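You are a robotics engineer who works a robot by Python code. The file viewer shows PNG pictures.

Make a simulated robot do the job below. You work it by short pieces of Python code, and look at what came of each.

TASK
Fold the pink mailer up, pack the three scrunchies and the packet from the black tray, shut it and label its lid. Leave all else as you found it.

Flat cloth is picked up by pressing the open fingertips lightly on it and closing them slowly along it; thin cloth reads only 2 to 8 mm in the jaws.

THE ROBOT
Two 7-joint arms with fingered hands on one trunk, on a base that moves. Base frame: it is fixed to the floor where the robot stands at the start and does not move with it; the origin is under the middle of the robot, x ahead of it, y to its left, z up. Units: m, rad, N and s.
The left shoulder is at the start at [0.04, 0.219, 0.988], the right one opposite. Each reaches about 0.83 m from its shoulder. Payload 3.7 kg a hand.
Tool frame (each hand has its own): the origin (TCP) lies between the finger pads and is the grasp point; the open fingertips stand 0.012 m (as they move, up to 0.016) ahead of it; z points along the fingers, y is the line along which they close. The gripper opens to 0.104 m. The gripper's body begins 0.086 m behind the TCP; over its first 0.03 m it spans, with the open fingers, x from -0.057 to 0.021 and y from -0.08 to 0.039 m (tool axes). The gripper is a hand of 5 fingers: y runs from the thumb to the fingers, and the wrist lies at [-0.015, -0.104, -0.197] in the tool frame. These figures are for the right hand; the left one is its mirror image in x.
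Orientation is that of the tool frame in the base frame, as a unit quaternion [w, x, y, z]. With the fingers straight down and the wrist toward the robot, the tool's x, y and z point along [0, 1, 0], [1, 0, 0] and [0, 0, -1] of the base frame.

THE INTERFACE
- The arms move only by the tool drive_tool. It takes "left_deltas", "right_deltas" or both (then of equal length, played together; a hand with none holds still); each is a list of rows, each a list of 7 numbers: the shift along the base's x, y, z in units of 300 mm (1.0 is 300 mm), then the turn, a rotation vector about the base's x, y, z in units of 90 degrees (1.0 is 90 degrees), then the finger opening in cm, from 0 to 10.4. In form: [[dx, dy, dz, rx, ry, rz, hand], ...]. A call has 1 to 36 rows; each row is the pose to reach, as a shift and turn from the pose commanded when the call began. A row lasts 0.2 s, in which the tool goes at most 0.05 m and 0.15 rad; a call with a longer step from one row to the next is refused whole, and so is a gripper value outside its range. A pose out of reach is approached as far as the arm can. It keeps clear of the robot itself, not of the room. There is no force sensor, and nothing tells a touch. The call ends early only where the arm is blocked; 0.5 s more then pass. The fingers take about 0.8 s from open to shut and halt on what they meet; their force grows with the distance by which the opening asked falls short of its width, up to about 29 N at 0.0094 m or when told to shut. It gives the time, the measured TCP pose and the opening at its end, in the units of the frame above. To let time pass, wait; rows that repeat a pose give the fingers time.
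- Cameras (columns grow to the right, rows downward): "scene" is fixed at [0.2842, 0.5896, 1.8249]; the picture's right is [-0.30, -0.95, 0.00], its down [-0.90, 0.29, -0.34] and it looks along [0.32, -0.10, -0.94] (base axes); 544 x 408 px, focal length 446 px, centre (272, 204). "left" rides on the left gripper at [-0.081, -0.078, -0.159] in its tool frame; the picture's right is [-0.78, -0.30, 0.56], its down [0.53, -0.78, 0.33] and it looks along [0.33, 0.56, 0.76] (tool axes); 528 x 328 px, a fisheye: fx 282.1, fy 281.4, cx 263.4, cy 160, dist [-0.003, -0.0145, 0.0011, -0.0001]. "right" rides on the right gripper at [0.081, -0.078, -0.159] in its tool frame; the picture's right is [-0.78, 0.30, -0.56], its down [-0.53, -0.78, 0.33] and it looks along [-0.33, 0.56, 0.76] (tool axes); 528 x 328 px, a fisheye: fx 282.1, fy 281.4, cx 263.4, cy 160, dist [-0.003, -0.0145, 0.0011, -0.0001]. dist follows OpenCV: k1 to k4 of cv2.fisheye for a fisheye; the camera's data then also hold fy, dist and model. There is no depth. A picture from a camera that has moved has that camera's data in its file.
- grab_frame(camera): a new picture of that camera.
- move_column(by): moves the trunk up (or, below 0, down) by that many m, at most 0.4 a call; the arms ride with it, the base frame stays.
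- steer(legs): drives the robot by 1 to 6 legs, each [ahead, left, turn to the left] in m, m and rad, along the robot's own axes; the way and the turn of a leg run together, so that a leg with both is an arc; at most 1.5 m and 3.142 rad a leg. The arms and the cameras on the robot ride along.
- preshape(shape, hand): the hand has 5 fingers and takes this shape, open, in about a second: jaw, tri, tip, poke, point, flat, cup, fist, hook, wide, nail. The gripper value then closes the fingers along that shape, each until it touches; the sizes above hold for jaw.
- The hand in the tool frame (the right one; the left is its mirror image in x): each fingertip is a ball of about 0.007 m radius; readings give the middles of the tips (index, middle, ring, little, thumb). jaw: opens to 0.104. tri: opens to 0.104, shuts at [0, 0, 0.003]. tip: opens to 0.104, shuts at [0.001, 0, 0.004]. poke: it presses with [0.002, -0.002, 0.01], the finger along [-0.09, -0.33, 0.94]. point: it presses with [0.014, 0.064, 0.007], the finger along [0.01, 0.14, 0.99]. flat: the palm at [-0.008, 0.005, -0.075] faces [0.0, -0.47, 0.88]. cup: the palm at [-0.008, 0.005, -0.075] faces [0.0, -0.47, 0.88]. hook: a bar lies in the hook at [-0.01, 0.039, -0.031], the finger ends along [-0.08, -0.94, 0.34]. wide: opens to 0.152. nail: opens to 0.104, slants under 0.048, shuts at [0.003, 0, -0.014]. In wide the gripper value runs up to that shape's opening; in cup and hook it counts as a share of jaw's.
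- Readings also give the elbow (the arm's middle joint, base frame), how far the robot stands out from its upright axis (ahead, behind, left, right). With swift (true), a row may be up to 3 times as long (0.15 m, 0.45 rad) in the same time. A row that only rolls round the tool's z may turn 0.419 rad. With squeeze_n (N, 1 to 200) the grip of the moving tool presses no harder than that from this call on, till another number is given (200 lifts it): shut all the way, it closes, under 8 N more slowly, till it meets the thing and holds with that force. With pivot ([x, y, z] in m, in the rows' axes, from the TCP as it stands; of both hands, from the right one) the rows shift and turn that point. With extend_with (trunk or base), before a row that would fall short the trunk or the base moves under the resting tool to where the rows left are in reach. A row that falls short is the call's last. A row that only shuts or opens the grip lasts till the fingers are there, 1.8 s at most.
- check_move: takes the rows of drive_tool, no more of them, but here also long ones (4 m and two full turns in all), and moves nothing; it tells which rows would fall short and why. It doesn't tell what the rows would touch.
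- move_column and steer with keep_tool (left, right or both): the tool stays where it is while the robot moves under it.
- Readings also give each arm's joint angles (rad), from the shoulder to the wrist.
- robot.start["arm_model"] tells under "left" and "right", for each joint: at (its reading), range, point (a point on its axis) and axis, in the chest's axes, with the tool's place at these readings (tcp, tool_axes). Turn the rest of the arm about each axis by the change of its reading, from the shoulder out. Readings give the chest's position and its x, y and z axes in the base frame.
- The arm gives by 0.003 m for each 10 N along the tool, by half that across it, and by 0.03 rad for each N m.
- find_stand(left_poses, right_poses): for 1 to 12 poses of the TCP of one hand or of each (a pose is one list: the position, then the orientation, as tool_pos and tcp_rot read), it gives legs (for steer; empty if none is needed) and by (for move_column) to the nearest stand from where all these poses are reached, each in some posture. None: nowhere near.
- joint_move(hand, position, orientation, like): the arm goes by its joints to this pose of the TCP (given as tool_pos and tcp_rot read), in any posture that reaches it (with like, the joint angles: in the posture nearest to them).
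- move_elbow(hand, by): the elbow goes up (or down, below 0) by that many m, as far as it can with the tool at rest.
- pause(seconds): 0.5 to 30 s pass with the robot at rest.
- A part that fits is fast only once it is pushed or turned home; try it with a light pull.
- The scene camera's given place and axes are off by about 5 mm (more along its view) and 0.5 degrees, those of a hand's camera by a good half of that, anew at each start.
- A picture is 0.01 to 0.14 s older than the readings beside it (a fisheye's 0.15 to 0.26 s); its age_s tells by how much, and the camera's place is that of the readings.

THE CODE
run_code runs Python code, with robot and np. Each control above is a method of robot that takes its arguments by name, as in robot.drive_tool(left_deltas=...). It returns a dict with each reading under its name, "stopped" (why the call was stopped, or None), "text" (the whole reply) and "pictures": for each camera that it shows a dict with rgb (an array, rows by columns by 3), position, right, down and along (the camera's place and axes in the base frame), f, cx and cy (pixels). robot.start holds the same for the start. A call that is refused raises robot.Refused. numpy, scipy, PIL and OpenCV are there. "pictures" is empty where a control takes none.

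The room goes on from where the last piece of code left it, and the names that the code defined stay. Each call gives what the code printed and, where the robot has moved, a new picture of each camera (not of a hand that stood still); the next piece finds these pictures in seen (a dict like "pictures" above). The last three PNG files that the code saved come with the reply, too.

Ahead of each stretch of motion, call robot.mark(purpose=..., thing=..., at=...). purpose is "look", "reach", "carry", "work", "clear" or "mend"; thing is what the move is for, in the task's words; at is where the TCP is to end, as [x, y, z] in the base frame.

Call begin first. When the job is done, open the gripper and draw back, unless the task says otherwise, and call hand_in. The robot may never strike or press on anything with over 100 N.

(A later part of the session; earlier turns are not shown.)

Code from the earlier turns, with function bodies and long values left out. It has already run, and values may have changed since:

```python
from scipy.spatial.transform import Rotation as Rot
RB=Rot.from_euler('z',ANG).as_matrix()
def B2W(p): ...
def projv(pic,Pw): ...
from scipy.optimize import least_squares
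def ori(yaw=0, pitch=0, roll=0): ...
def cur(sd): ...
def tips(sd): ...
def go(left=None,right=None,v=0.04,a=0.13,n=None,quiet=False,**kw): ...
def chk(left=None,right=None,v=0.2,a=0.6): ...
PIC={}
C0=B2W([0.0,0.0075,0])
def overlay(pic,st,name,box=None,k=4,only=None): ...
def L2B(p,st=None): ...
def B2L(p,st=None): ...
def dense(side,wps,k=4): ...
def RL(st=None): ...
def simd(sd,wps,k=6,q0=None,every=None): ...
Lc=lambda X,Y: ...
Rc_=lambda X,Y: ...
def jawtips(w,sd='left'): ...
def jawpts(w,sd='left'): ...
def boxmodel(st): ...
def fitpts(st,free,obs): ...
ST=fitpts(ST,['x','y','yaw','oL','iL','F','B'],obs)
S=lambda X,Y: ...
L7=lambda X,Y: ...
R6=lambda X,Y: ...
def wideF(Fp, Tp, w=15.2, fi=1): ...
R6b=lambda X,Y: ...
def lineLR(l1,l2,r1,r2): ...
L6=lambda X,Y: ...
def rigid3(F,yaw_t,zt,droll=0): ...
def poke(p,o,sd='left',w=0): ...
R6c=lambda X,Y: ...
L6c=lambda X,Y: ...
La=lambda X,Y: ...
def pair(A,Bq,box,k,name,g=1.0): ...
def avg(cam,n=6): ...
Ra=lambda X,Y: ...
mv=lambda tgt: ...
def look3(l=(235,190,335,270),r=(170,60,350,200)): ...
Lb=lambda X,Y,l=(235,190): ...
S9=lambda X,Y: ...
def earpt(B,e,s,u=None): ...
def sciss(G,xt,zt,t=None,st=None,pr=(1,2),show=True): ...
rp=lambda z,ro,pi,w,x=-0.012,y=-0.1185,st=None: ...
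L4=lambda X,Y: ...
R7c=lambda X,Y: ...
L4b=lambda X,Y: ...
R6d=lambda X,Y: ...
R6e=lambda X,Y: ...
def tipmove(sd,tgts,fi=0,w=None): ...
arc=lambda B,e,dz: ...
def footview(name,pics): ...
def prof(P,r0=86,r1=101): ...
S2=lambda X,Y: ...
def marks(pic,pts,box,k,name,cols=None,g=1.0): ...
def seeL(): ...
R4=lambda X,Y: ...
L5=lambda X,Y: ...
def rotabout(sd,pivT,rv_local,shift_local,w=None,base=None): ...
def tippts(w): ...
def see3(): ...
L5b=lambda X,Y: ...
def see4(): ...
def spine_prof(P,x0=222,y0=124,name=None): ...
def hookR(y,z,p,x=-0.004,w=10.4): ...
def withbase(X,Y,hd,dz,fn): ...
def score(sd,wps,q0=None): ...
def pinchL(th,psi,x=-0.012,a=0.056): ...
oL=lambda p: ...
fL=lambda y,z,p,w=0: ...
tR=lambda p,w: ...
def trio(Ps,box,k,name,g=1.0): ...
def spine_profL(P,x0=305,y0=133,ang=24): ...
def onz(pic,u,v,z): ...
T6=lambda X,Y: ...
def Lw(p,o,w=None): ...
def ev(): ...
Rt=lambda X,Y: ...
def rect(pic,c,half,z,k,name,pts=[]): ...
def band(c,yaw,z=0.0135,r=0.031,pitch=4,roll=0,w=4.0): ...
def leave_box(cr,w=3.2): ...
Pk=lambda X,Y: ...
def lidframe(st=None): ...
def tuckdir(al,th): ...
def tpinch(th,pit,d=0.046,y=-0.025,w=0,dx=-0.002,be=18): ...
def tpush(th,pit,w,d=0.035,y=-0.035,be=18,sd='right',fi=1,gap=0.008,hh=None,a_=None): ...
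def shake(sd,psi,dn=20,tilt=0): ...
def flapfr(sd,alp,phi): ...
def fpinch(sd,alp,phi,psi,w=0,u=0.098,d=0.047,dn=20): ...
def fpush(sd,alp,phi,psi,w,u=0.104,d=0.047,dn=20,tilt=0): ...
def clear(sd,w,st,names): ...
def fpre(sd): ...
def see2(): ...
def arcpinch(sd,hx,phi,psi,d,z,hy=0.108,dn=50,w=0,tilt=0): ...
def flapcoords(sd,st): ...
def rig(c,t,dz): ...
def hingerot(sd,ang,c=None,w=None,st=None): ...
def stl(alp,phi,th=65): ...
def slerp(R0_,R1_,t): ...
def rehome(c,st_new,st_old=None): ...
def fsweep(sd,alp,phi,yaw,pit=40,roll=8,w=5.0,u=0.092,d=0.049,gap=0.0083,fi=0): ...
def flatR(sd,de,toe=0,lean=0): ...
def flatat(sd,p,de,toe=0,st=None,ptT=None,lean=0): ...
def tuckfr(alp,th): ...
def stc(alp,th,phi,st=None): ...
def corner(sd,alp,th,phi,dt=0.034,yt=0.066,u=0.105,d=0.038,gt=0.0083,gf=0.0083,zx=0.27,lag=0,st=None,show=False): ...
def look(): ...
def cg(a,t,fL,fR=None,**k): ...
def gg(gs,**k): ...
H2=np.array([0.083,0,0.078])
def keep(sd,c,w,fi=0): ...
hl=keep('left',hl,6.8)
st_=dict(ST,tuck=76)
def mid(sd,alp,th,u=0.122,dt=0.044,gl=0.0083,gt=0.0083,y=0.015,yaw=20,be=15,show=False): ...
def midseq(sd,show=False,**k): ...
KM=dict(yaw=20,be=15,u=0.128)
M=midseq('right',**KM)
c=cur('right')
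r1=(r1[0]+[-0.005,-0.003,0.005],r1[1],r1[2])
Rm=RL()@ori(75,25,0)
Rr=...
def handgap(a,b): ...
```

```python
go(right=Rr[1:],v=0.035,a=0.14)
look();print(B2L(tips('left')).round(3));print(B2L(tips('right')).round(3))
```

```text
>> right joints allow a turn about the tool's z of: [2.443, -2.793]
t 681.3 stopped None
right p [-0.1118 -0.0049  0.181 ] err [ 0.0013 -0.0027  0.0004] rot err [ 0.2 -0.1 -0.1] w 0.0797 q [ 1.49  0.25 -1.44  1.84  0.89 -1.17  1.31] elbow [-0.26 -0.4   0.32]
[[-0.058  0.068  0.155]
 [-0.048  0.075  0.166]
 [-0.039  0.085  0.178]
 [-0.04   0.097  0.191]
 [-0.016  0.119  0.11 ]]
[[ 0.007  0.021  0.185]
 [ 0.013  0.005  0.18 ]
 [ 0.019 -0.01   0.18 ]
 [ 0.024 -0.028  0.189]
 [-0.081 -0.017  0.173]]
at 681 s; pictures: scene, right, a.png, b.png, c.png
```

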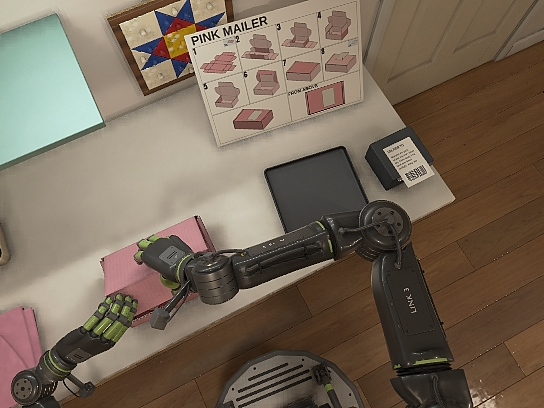

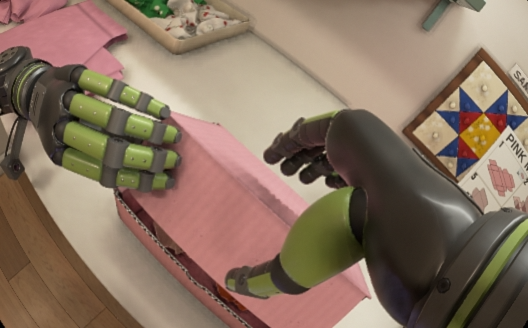

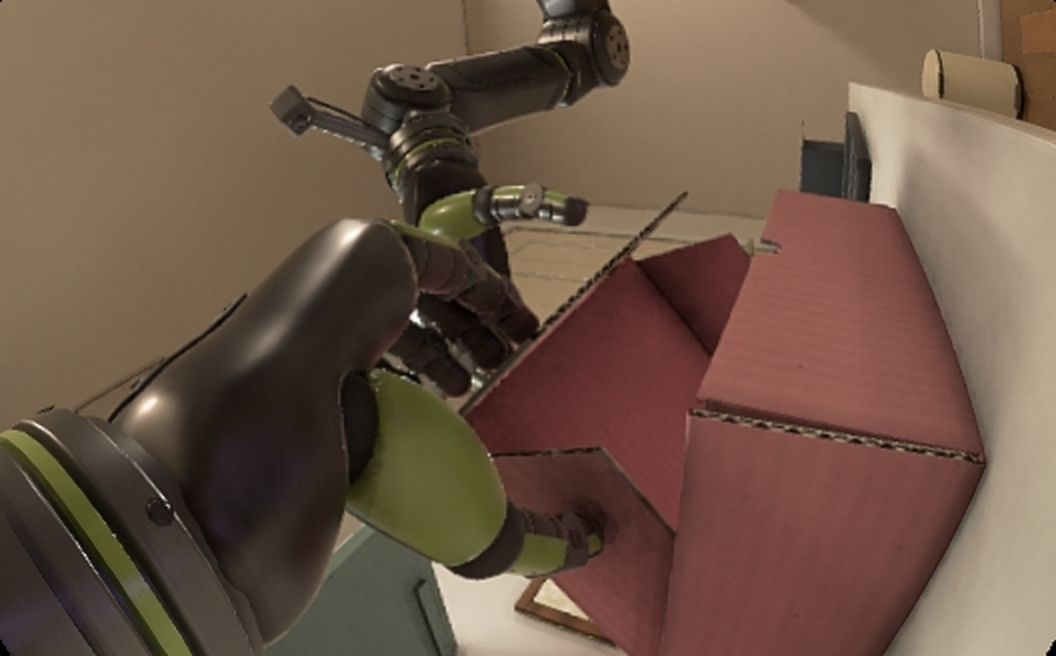

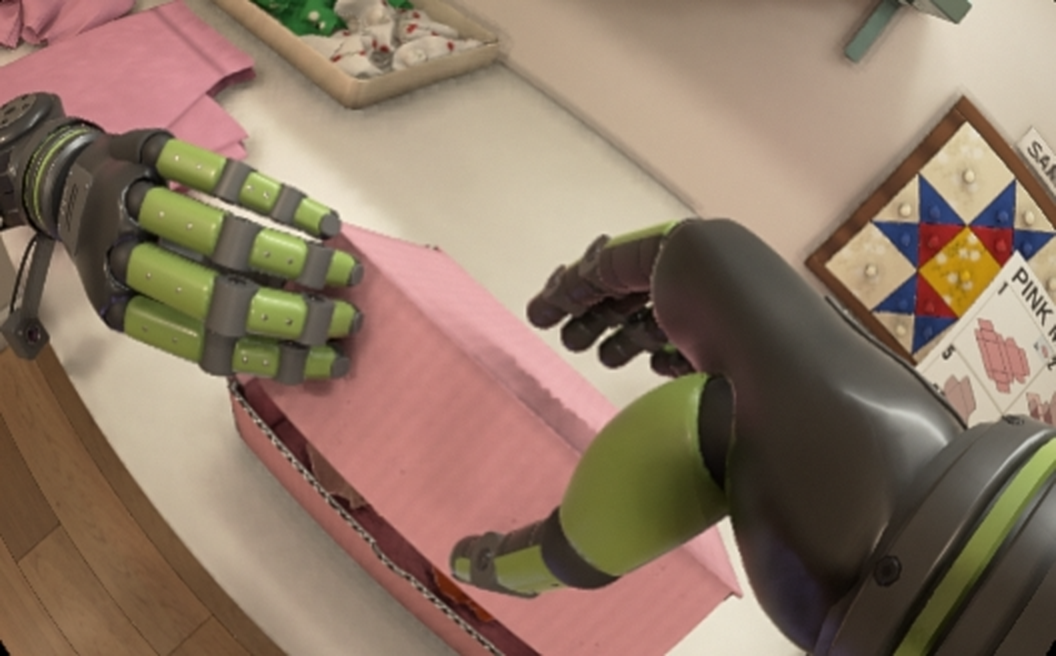

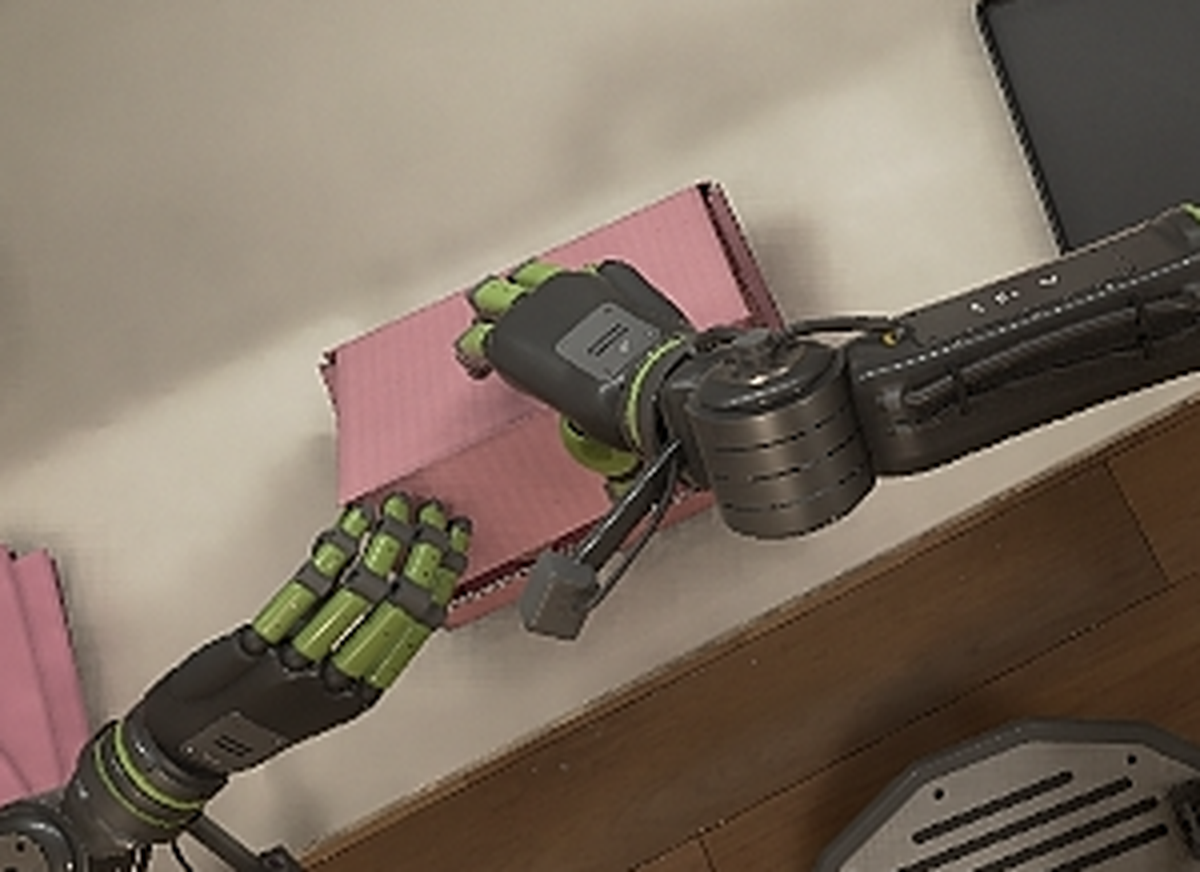

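```python
ST.update(x=-0.0750,y=-0.003,yaw=-0.3)
m1=mid('right',39,80,gt=0.010,**KM)
c=cur('left');Rb=RL()@ori(-88,22,-8)
Lb=[(c[0]+[-0.012,0.028,0.022],c[1],6.5),(L2B([0.0,0.185,0.17]),slerp(c[1],Rb,0.5),3),(L2B([0.105,0.13,0.13]),Rb,0.3),(L2B([0.118,0.035,0.07]),Rb,0.3),(L2B([0.101,0.015,0.056]),Rb,0.3)]
st_=dict(ST,tuck=76,lid=55.5)
D=dense('left',[(c[0],c[1],None)]+[(w[0],w[1],None) for w in Lb],3)
ws=np.interp(np.arange(1,16)/3,range(6),[6.8]+[w[2] for w in Lb])
for w,w_ in zip(D,ws): print(w[0].round(3),clear('left',(w[0],w[1],w_),st_,['lid','tuck','dL','oL','B']),handgap((w[0],w[1],w_),m1))
simd('left',Lb,k=10);chk(left=Lb)
```

```text
[-0.118  0.102  0.143] {'lid': (0.015, 7), 'tuck': (0.005, 0), 'dL': (0.014, 28), 'oL': (0.033, 28), 'B': (0.105, 28)} (0.066, (7, 0))
[-0.122  0.111  0.151] {'lid': (0.021, 7), 'tuck': (0.013, 0), 'dL': (0.023, 28), 'oL': (0.043, 28), 'B': (0.114, 28)} (0.077, (0, 0))
[-0.126  0.12   0.158] {'lid': (0.027, 7), 'tuck': (0.021, 0), 'dL': (0.032, 28), 'oL': (0.054, 28), 'B': (0.122, 28)} (0.088, (0, 0))
[-0.109  0.141  0.162] {'lid': (0.013, 0), 'tuck': (0.013, 0), 'dL': (0.019, 0), 'oL': (0.069, 28), 'B': (0.122, 28)} (0.097, (0, 0))
[-0.091  0.161  0.166] {'lid': (0.027, 0), 'tuck': (0.031, 0), 'dL': (0.028, 0), 'oL': (0.087, 28), 'B': (0.126, 28)} (0.115, (0, 0))
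[-0.074  0.182  0.17 ] {'lid': (0.054, 0), 'tuck': (0.06, 0), 'dL': (0.054, 0), 'oL': (0.104, 0), 'B': (0.132, 28)} (0.137, (0, 1))
[-0.039  0.163  0.157] {'lid': (0.046, 0), 'tuck': (0.066, 2), 'dL': (0.046, 0), 'oL': (0.083, 0), 'B': (0.095, 7)} (0.122, (4, 3))
[-0.004  0.145  0.143] {'lid': (0.043, 0), 'tuck': (0.091, 3), 'dL': (0.043, 0), 'oL': (0.063, 0), 'B': (0.066, 7)} (0.114, (4, 3))
[0.031 0.126 0.13 ] {'lid': (0.047, 0), 'tuck': (0.129, 2), 'dL': (0.047, 0), 'oL': (0.05, 28), 'B': (0.049, 28)} (0.125, (4, 3))
[0.035 0.095 0.11 ] {'lid': (0.031, 28), 'tuck': (0.135, 3), 'dL': (0.031, 28), 'oL': (0.037, 28), 'B': (0.031, 28)} (0.115, (4, 3))
[0.039 0.063 0.09 ] {'lid': (0.022, 0), 'tuck': (0.108, 38), 'dL': (0.032, 29), 'oL': (0.04, 30), 'B': (0.022, 0)} (0.11, (4, 15))
[0.043 0.031 0.07 ] {'lid': (0.023, 0), 'tuck': (0.085, 38), 'dL': (0.036, 31), 'oL': (0.045, 31), 'B': (0.023, 0)} (0.108, (5, 15))
[0.037 0.025 0.065] {'lid': (0.018, 1), 'tuck': (0.075, 38), 'dL': (0.034, 31), 'oL': (0.042, 32), 'B': (0.018, 1)} (0.102, (5, 15))
[0.032 0.018 0.061] {'lid': (0.012, 30), 'tuck': (0.066, 38), 'dL': (0.031, 32), 'oL': (0.039, 32), 'B': (0.012, 30)} (0.097, (5, 15))
[0.026 0.011 0.056] {'lid': (0.006, 30), 'tuck': (0.057, 38), 'dL': (0.028, 32), 'oL': (0.038, 32), 'B': (0.006, 30)} (0.09, (6, 15))
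left [-0.126  0.12   0.158] [-0.07  0.73  0.18  1.73  2.51 -1.23 -2.38] e 0.0 elb [-0.49  0.34  0.11] wr [-0.2   0.33  0.14]
left [-0.074  0.182  0.17 ] [ 0.39  1.07 -0.18  1.45  2.4  -1.33 -1.75] e 0.0 elb [-0.41  0.39  0.21] wr [-0.12  0.39  0.25]
left [0.031 0.126 0.13 ] [ 1.27  0.55 -0.74  0.47  1.9  -1.73 -1.46] e 0.0 elb [-0.23  0.25  0.27] wr [0.06 0.3  0.27]
left [0.043 0.031 0.07 ] [ 1.2   0.37 -0.77  0.42  1.87 -1.55 -1.48] e 0.0 elb [-0.22  0.2   0.25] wr [0.07 0.2  0.21]
left [0.026 0.011 0.056] [ 1.08  0.43 -0.76  0.67  1.88 -1.46 -1.37] e 0.0 elb [-0.24  0.22  0.22] wr [0.06 0.18 0.2 ]
every row is in reach
left fingertips at the last pose, as now bent (base frame): [[0.649, 0.758, 0.827], [0.665, 0.763, 0.824], [0.681, 0.771, 0.824], [0.696, 0.778, 0.833], [0.637, 0.833, 0.797]]
at 681 s; pictures: scene
```

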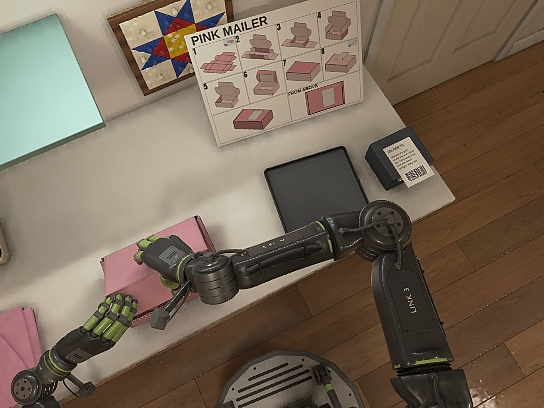

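```python
Rb=RL()@ori(-80,22,-6)
Lb=[(c[0]+[-0.012,0.042,0.022],c[1],6.5),(L2B([-0.005,0.19,0.17]),slerp(c[1],Rb,0.5),3),(L2B([0.10,0.135,0.13]),Rb,0.3),(L2B([0.115,0.045,0.072]),Rb,0.3),(L2B([0.101,0.018,0.056]),Rb,0.3)]
D=dense('left',[(c[0],c[1],None)]+[(w[0],w[1],None) for w in Lb],3)
cl=[(clear('left',(w[0],w[1],w_),st_,['lid','tuck','dL','oL','B']),handgap((w[0],w[1],w_),m1)) for w,w_ in zip(D,ws)]
print([min(v[0] for v in x[0].values()) for x in cl],cl[-1])
assert min(min(v[0] for v in x[0].values()) for x in cl[2:-1])>0.006
robot.mark(purpose='work',thing="pink mailer's lid (hold it, steady the box from behind)",at=list(map(float,B2W(Lb[-1][0]))))
go(right=[m1],v=0.008)
go(left=Lb,v=[0.025,0.04,0.045,0.035,0.015],a=0.14)
look();print(B2L(tips('left')).round(3));print(B2L(tips('right')).round(3))
```

```text
[0.005, 0.013, 0.021, 0.02, 0.034, 0.058, 0.048, 0.044, 0.046, 0.028, 0.02, 0.018, 0.011, 0.005, 0.0] ({'lid': (0.0, 30), 'tuck': (0.034, 38), 'dL': (0.022, 32), 'oL': (0.033, 32), 'B': (0.0, 30)}, (0.088, (6, 15)))
Traceback (most recent call last):
  File "code462", line 6, in <module>
    assert min(min(v[0] for v in x[0].values()) for x in cl[2:-1])>0.006
           ^^^^^^^^^^^^^^^^^^^^^^^^^^^^^^^^^^^^^^^^^^^^^^^^^^^^^^^^^^^^^
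AssertionError
at 681 s; pictures: none, as the robot has not moved
```

```python
Rb=RL()@ori(-88,22,-8)
Lb=[(c[0]+[-0.012,0.042,0.022],c[1],6.5),(L2B([-0.005,0.19,0.17]),slerp(c[1],Rb,0.5),3),(L2B([0.092,0.135,0.13]),slerp(c[1],Rb,0.9),0.3),(L2B([0.111,0.04,0.072]),Rb,0.3),(L2B([0.0985,0.006,0.056]),Rb,0.3)]
D=dense('left',[(c[0],c[1],None)]+[(w[0],w[1],None) for w in Lb],3)
cl=[(clear('left',(w[0],w[1],w_),st_,['lid','tuck','dL','oL','B']),handgap((w[0],w[1],w_),m1)) for w,w_ in zip(D,ws)]
print([min(v[0] for v in x[0].values()) for x in cl],cl[-1])
assert min(min(v[0] for v in x[0].values()) for x in cl[2:-1])>0.006
robot.mark(purpose='work',thing="pink mailer's lid (hold it, steady the box from behind)",at=list(map(float,B2W(Lb[-1][0]))))
go(right=[m1],v=0.008)
go(left=Lb,v=[0.025,0.04,0.045,0.035,0.015],a=0.14)
look();print(B2L(tips('left')).round(3));print(B2L(tips('right')).round(3))
```

```text
[0.005, 0.013, 0.021, 0.021, 0.035, 0.058, 0.047, 0.041, 0.041, 0.025, 0.016, 0.016, 0.012, 0.008, 0.003] ({'lid': (0.003, 30), 'tuck': (0.05, 38), 'dL': (0.033, 32), 'oL': (0.044, 32), 'B': (0.003, 30)}, (0.085, (6, 15)))
>> right joints allow a turn about the tool's z of: [2.094, -0.698]
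t 682.4 stopped None
right p [-0.1156 -0.0077  0.1589] err [ 0.0004 -0.001  -0.0013] rot err [0.  0.  0.3] w 0.0583 q [ 1.43  0.28 -1.48  1.91  0.74 -1.14  1.36] elbow [-0.26 -0.41  0.3 ]
>> left joints allow a turn about the tool's z of: [0.175, -3.316]
t 687.4 stopped None
left p [0.023  0.0046 0.0565] err [-0.0005  0.0021  0.0005] rot err [ 0.1 -0.2  0.1] w 0.0039 q [ 1.06  0.42 -0.75  0.71  1.87 -1.44 -1.35] elbow [-0.24  0.22  0.21]
[[ 0.092 -0.001  0.057]
 [ 0.109 -0.001  0.054]
 [ 0.126  0.001  0.056]
 [ 0.142  0.004  0.066]
 [ 0.097  0.017  0.051]]
[[-0.013  0.013  0.164]
 [-0.005 -0.002  0.16 ]
 [ 0.001 -0.018  0.159]
 [ 0.008 -0.035  0.167]
 [-0.073 -0.017  0.15 ]]
at 687 s; pictures: scene, right, left, a.png, b.png, c.png
```

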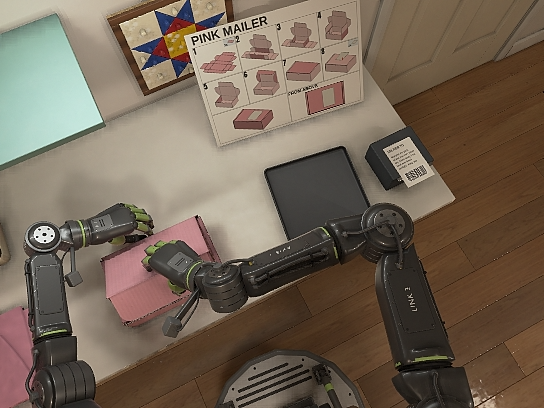

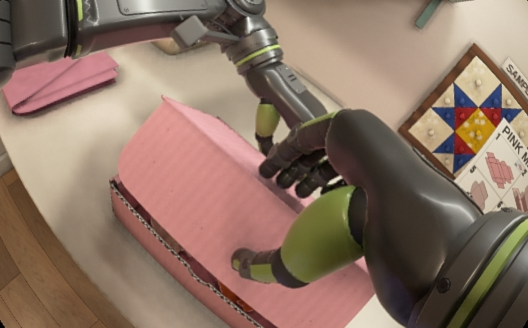

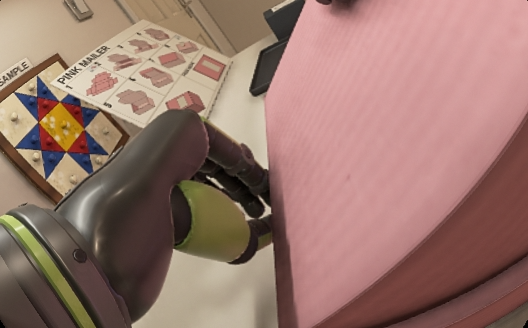

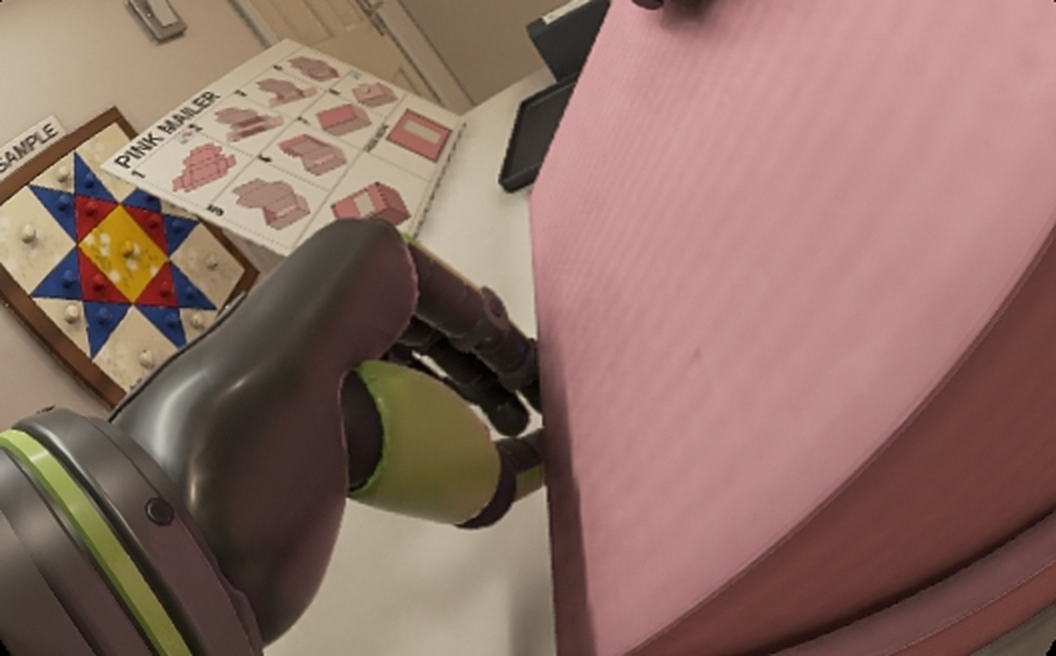

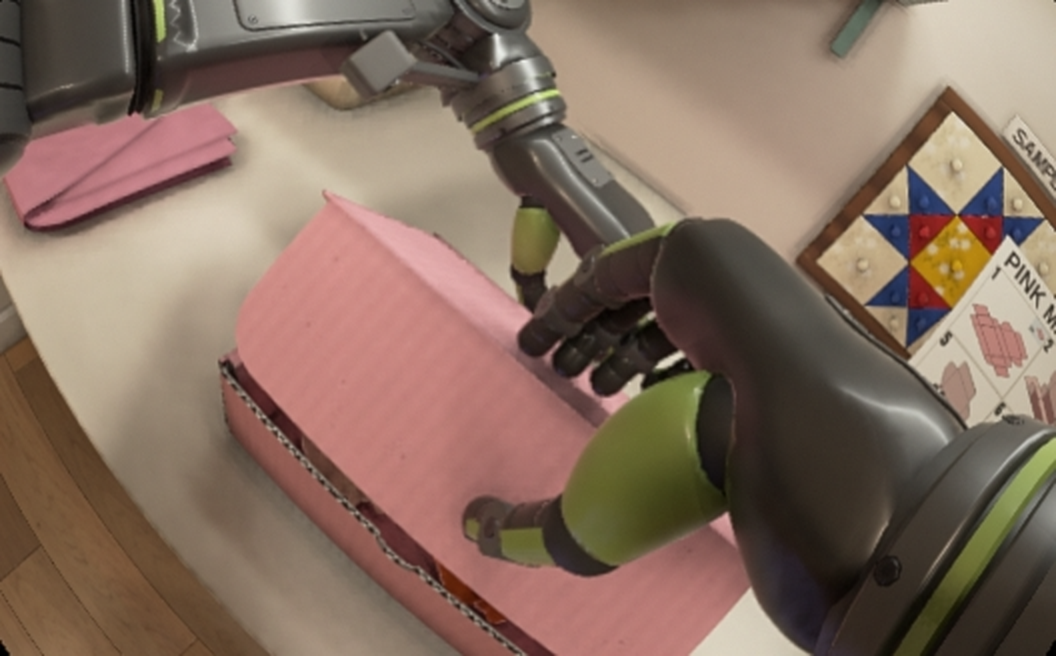

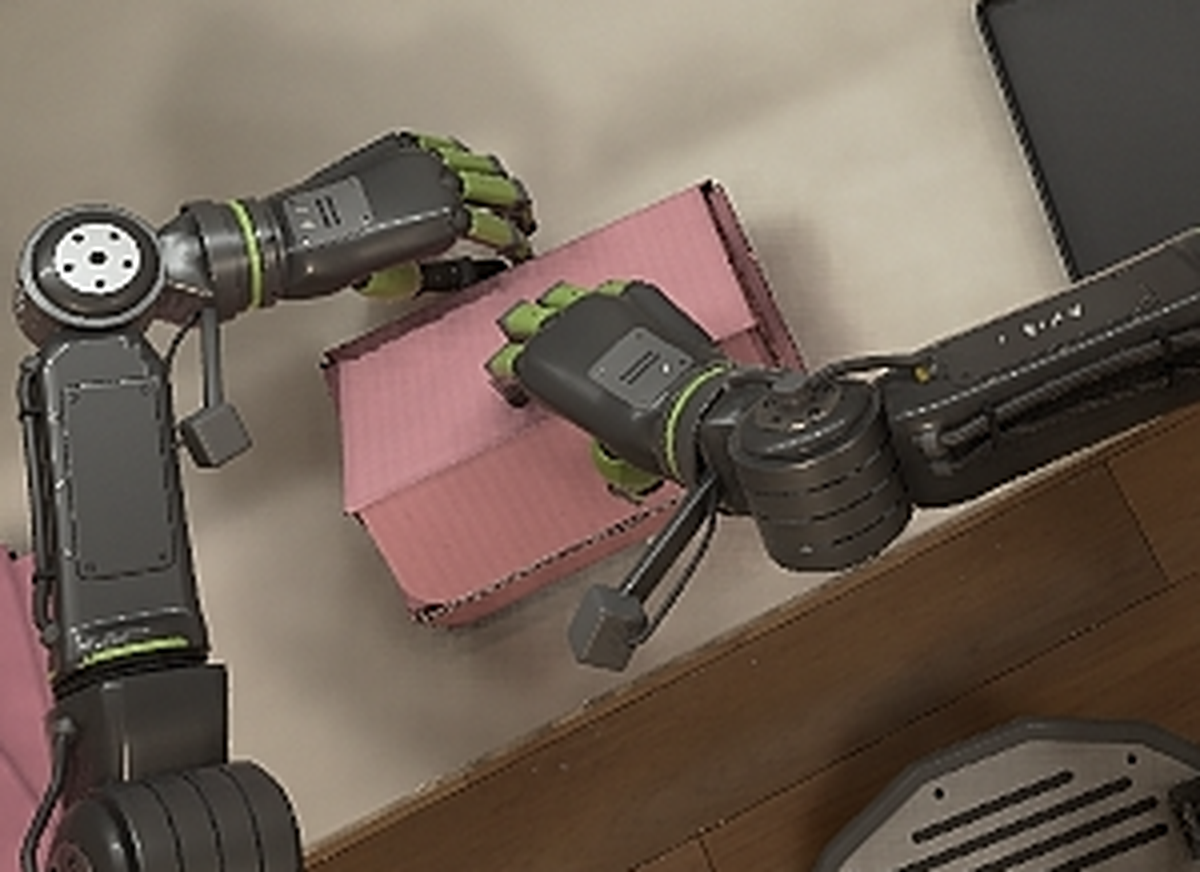

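```python
robot.mark(purpose='work',thing="pink mailer's tuck flap (tuck it behind the front wall)",at=list(map(float,B2W(mid('right',22,112,**KM)[0]))))
go(right=[mid('right',36.5,96,**KM),mid('right',32,111,**KM)],v=0.006,a=0.08)
look();print(B2L(tips('left')).round(3));print(B2L(tips('right')).round(3))
```

```text
>> right joints allow a turn about the tool's z of: [1.396, -4.014]
t 689.4 stopped None
right p [-0.1166 -0.0118  0.1362] err [-0.001  -0.0007 -0.0001] rot err [0.  0.5 0.4] w 0.0428 q [ 1.12  0.38 -1.58  2.06 -0.16 -1.04  1.6 ] elbow [-0.3  -0.44  0.21]
[[ 0.092 -0.001  0.057]
 [ 0.109 -0.002  0.054]
 [ 0.126  0.001  0.056]
 [ 0.143  0.004  0.066]
 [ 0.097  0.016  0.051]]
[[-0.021  0.006  0.153]
 [-0.014 -0.009  0.149]
 [-0.008 -0.026  0.146]
 [-0.007 -0.044  0.153]
 [-0.061 -0.013  0.117]]
at 690 s; pictures: scene, right, a.png, b.png, c.png
```

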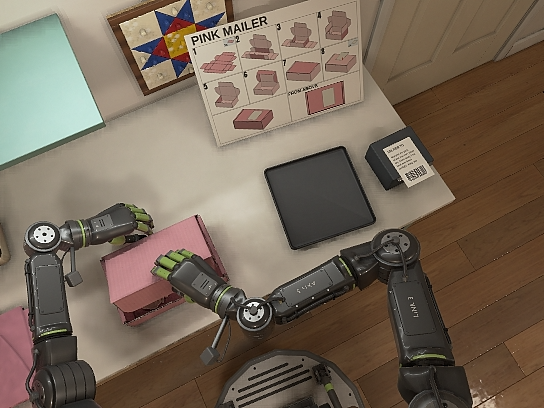

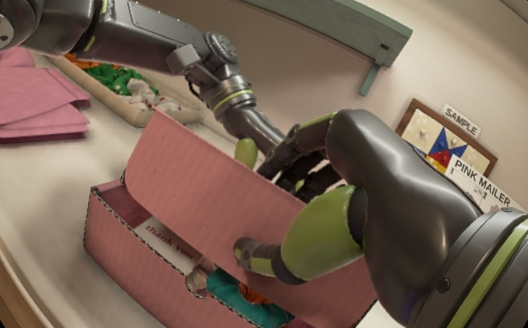

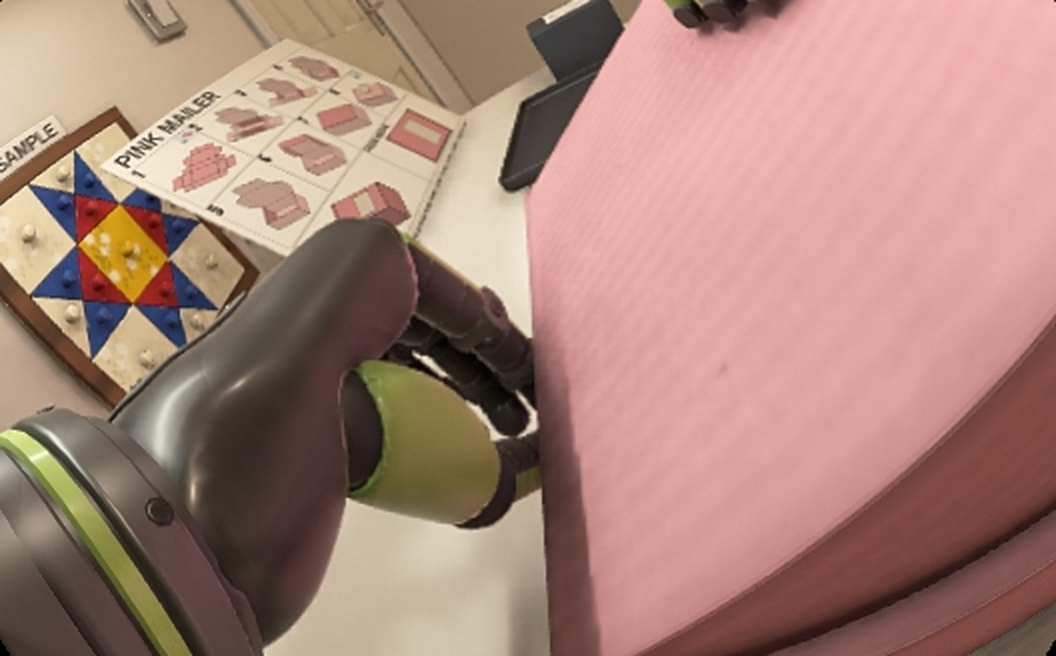

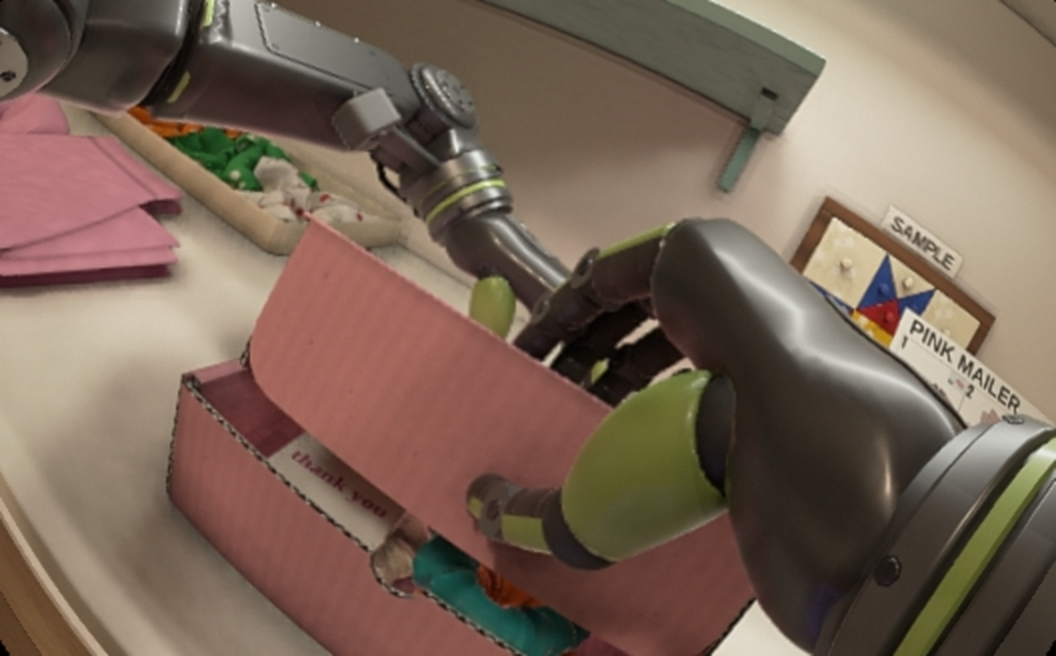

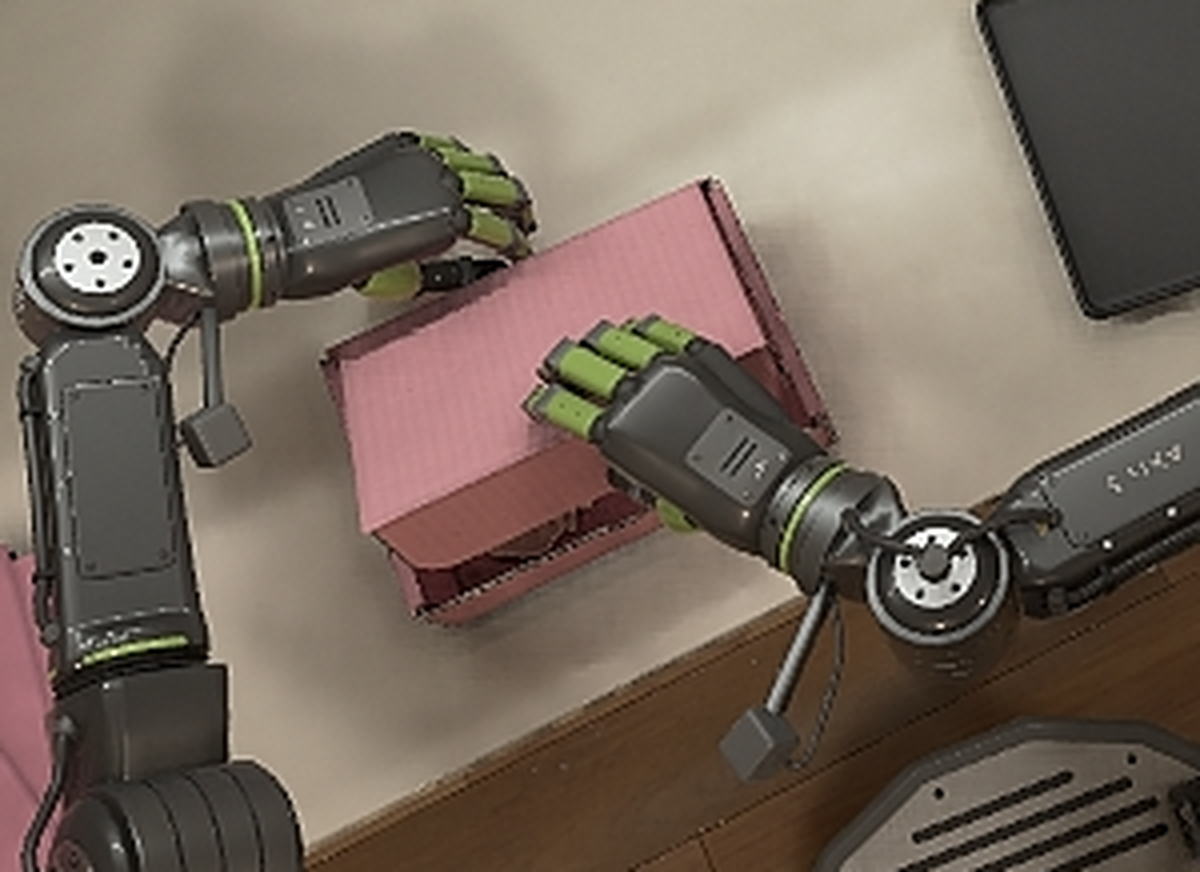

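```python
obs=[(*S(338,354),'lid',1),(*S(703,180),'lid',0),(*S(362,532),'lid',2),(*S(768,347),'lid',3),(*S(414,612),'oL',3),(*S(830,420),'oR',3),(*S(447,627),'base',3),(*S(835,440),'base',0),
(*Rc_(306,212),'lid',2),(*Rc_(182,376),'oL',3),(*Rc_(168,490),'base',3),(*Lc(527,200),'lid',0)]
s2=fitpts(dict(ST,lid=62,tuck=105),['x','y','yaw','B','lid'],obs);print(lidframe(s2))
def edgefit(st,key,pts,nm,i,j,rng):
    best=[]
    for v in rng:
        M_=boxmodel(dict(st,**{key:v}));P_=np.linspace(M_[nm][i],M_[nm][j],200);e=[]
        for pic,u_,v_ in pts:
            uu,vv=projv(pic,C0+P_@RB.T);e.append(np.min(np.hypot(uu-u_,vv-v_)))
        best.append((np.sum(np.square(e)),v,np.round(e,1)))
    return min(best,key=lambda b:b[0])
print(edgefit(s2,'tuck',[Rc_(300,428),Rc_(430,530),Rc_(560,612)],'tuck',4,5,np.arange(85,125,.5)));b=edgefit(s2,'tuck',[S(450,564),S(600,495)],'tuck',4,5,np.arange(85,125,.5));print(b)
s2['tuck']=b[1];print(B2L(boxmodel(s2)['tuck'],s2).round(3))
overlay(PIC['right'],s2,'b.png',(60,80,400,328),4);overlay(PIC['scene'],s2,'c.png',(70,190,250,340),7)
```

```text
{'x': -0.0711, 'y': -0.0029, 'yaw': -1.0144, 'B': 86.5091, 'lid': 60.5475} res [ 1.3 -1.5 -1.6  2.4  0.9  0.2 -1.4  0.4  0.5  0.9 -1.7  0.7  2.7 -0.1  0.3  1.6 -0.2 -0.4  2.2 -1.2  0.2  2.   0.4  1.9]
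(array([ 0.0849, -0.0009,  0.0764]), array([-0.0409,  0.0007,  0.1579]), np.float64(32.94543266373537))
(np.float64(3.0069083276936657), np.float64(99.0), array([0.7, 0.8, 1.4]))
(np.float64(0.1152757501507748), np.float64(107.5), array([0.3, 0.1]))
[[-0.045 -0.104  0.158]
 [-0.045  0.104  0.158]
 [-0.059  0.104  0.105]
 [-0.062  0.1    0.096]
 [-0.063  0.091  0.092]
 [-0.063 -0.091  0.092]
 [-0.062 -0.1    0.096]
 [-0.059 -0.104  0.105]]
at 690 s; pictures: b.png, c.png
```

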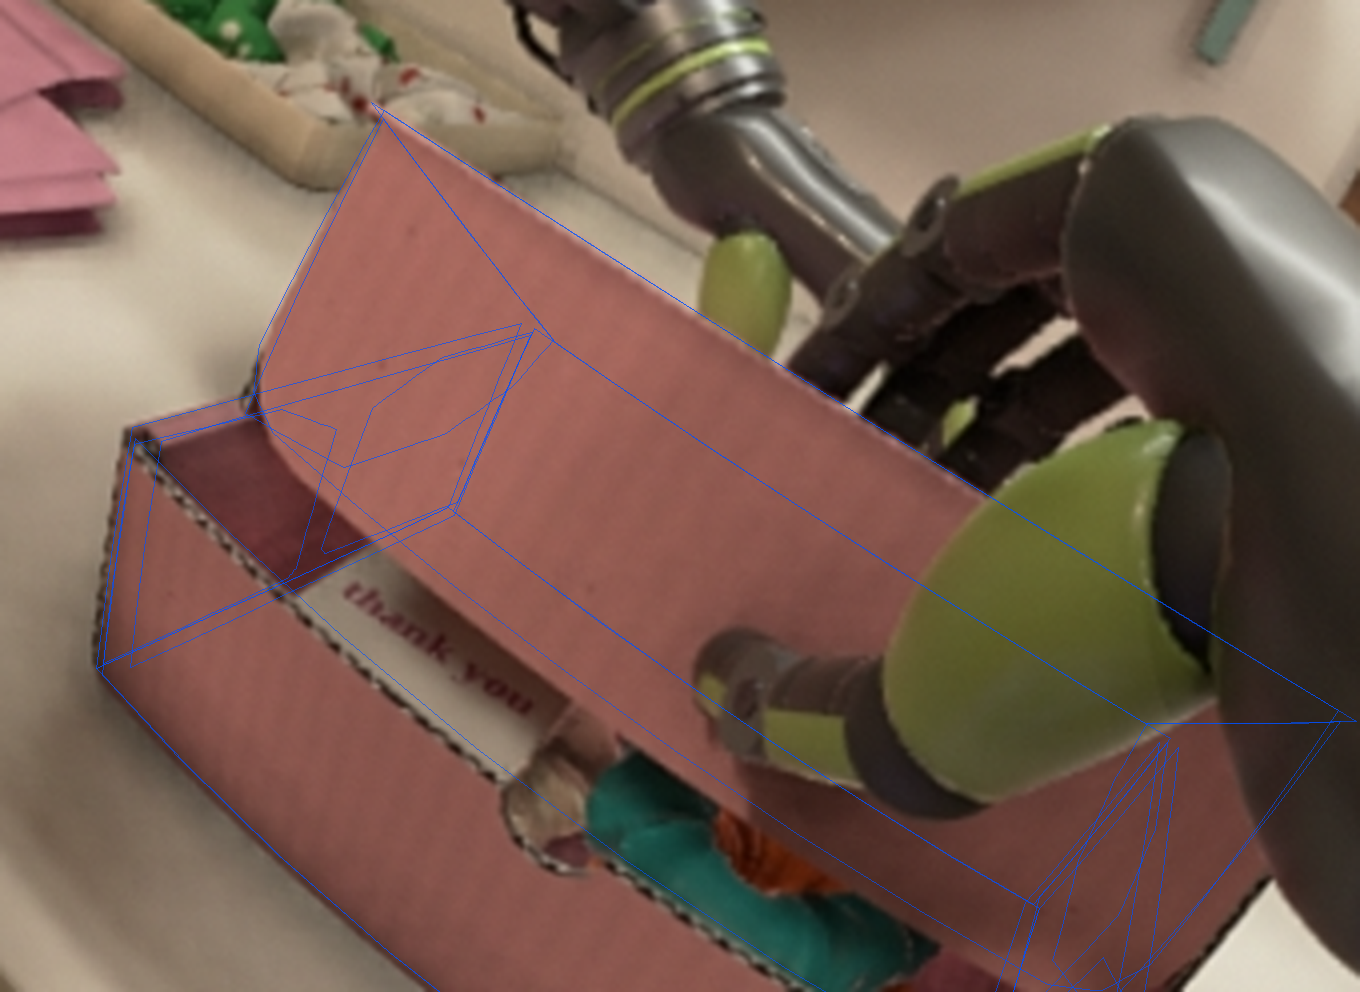

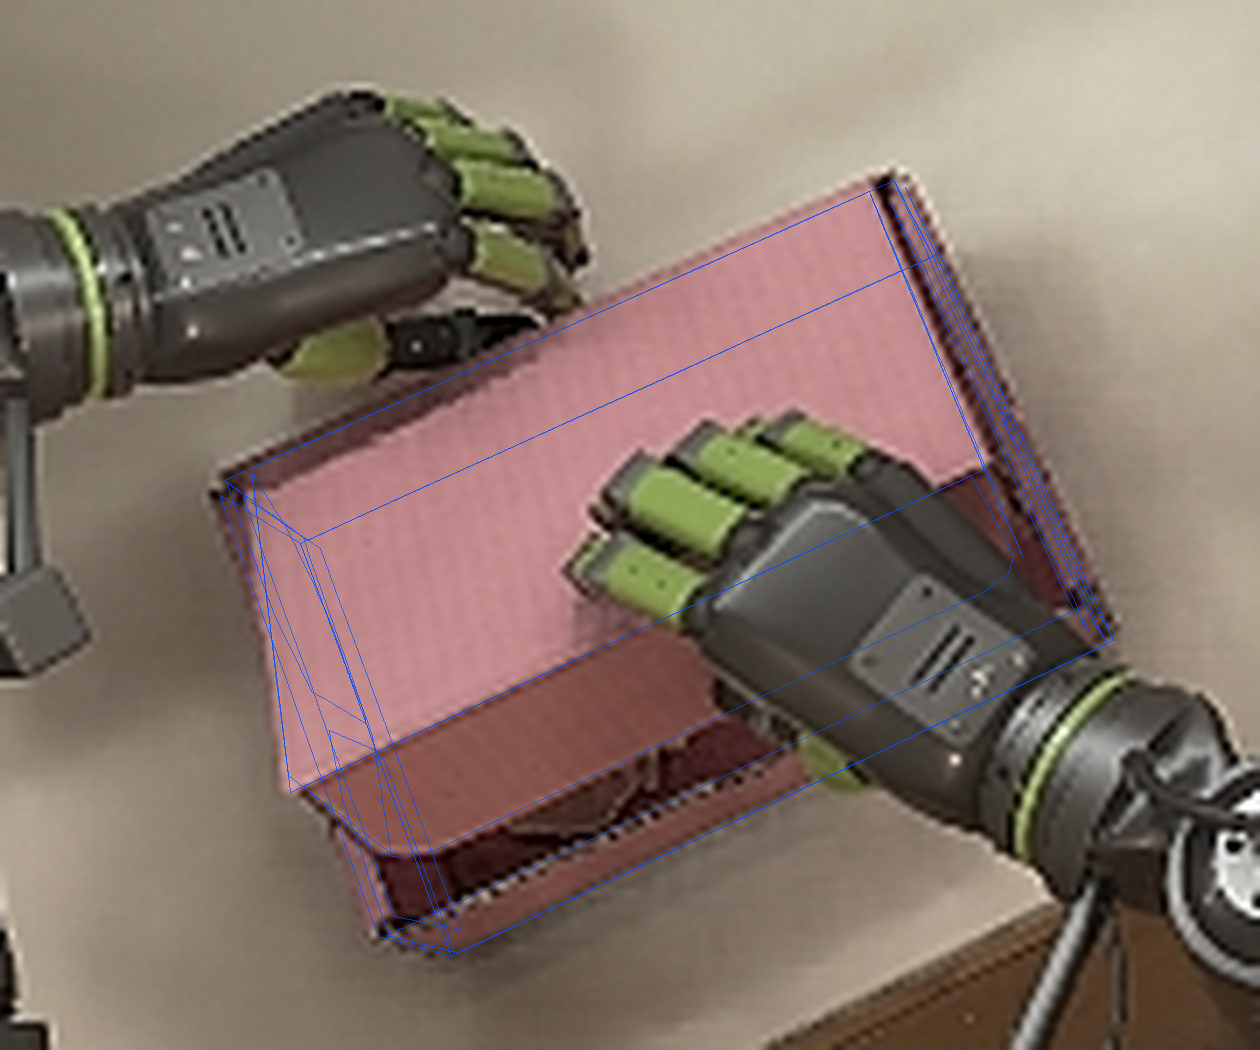

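```python
ST.update(x=-0.0722,yaw=-0.8);H2=np.array([0.082,0,0.078])
go(right=[mid('right',29,112.5,**KM),mid('right',25,112,**KM),mid('right',20.5,110,dt=0.041,**KM)],v=0.006,a=0.08)
look();print(B2L(tips('left')).round(3));print(B2L(tips('right')).round(3))
```

```text
>> right joints allow a turn about the tool's z of: [1.571, -4.189]
t 691.2 stopped None
right p [-0.1234 -0.0124  0.112 ] err [-0.0001 -0.0004  0.0001] rot err [-0.2  0.3  0.2] w 0.0401 q [ 0.97  0.39 -1.62  2.03 -0.53 -1.    1.7 ] elbow [-0.32 -0.43  0.17]
[[ 0.09  -0.001  0.057]
 [ 0.107 -0.001  0.054]
 [ 0.124  0.002  0.056]
 [ 0.14   0.005  0.066]
 [ 0.094  0.017  0.051]]
[[-0.035  0.002  0.131]
 [-0.026 -0.012  0.127]
 [-0.019 -0.026  0.127]
 [-0.018 -0.046  0.133]
 [-0.067 -0.016  0.088]]
at 691 s; pictures: scene, right, a.png, b.png, c.png
```

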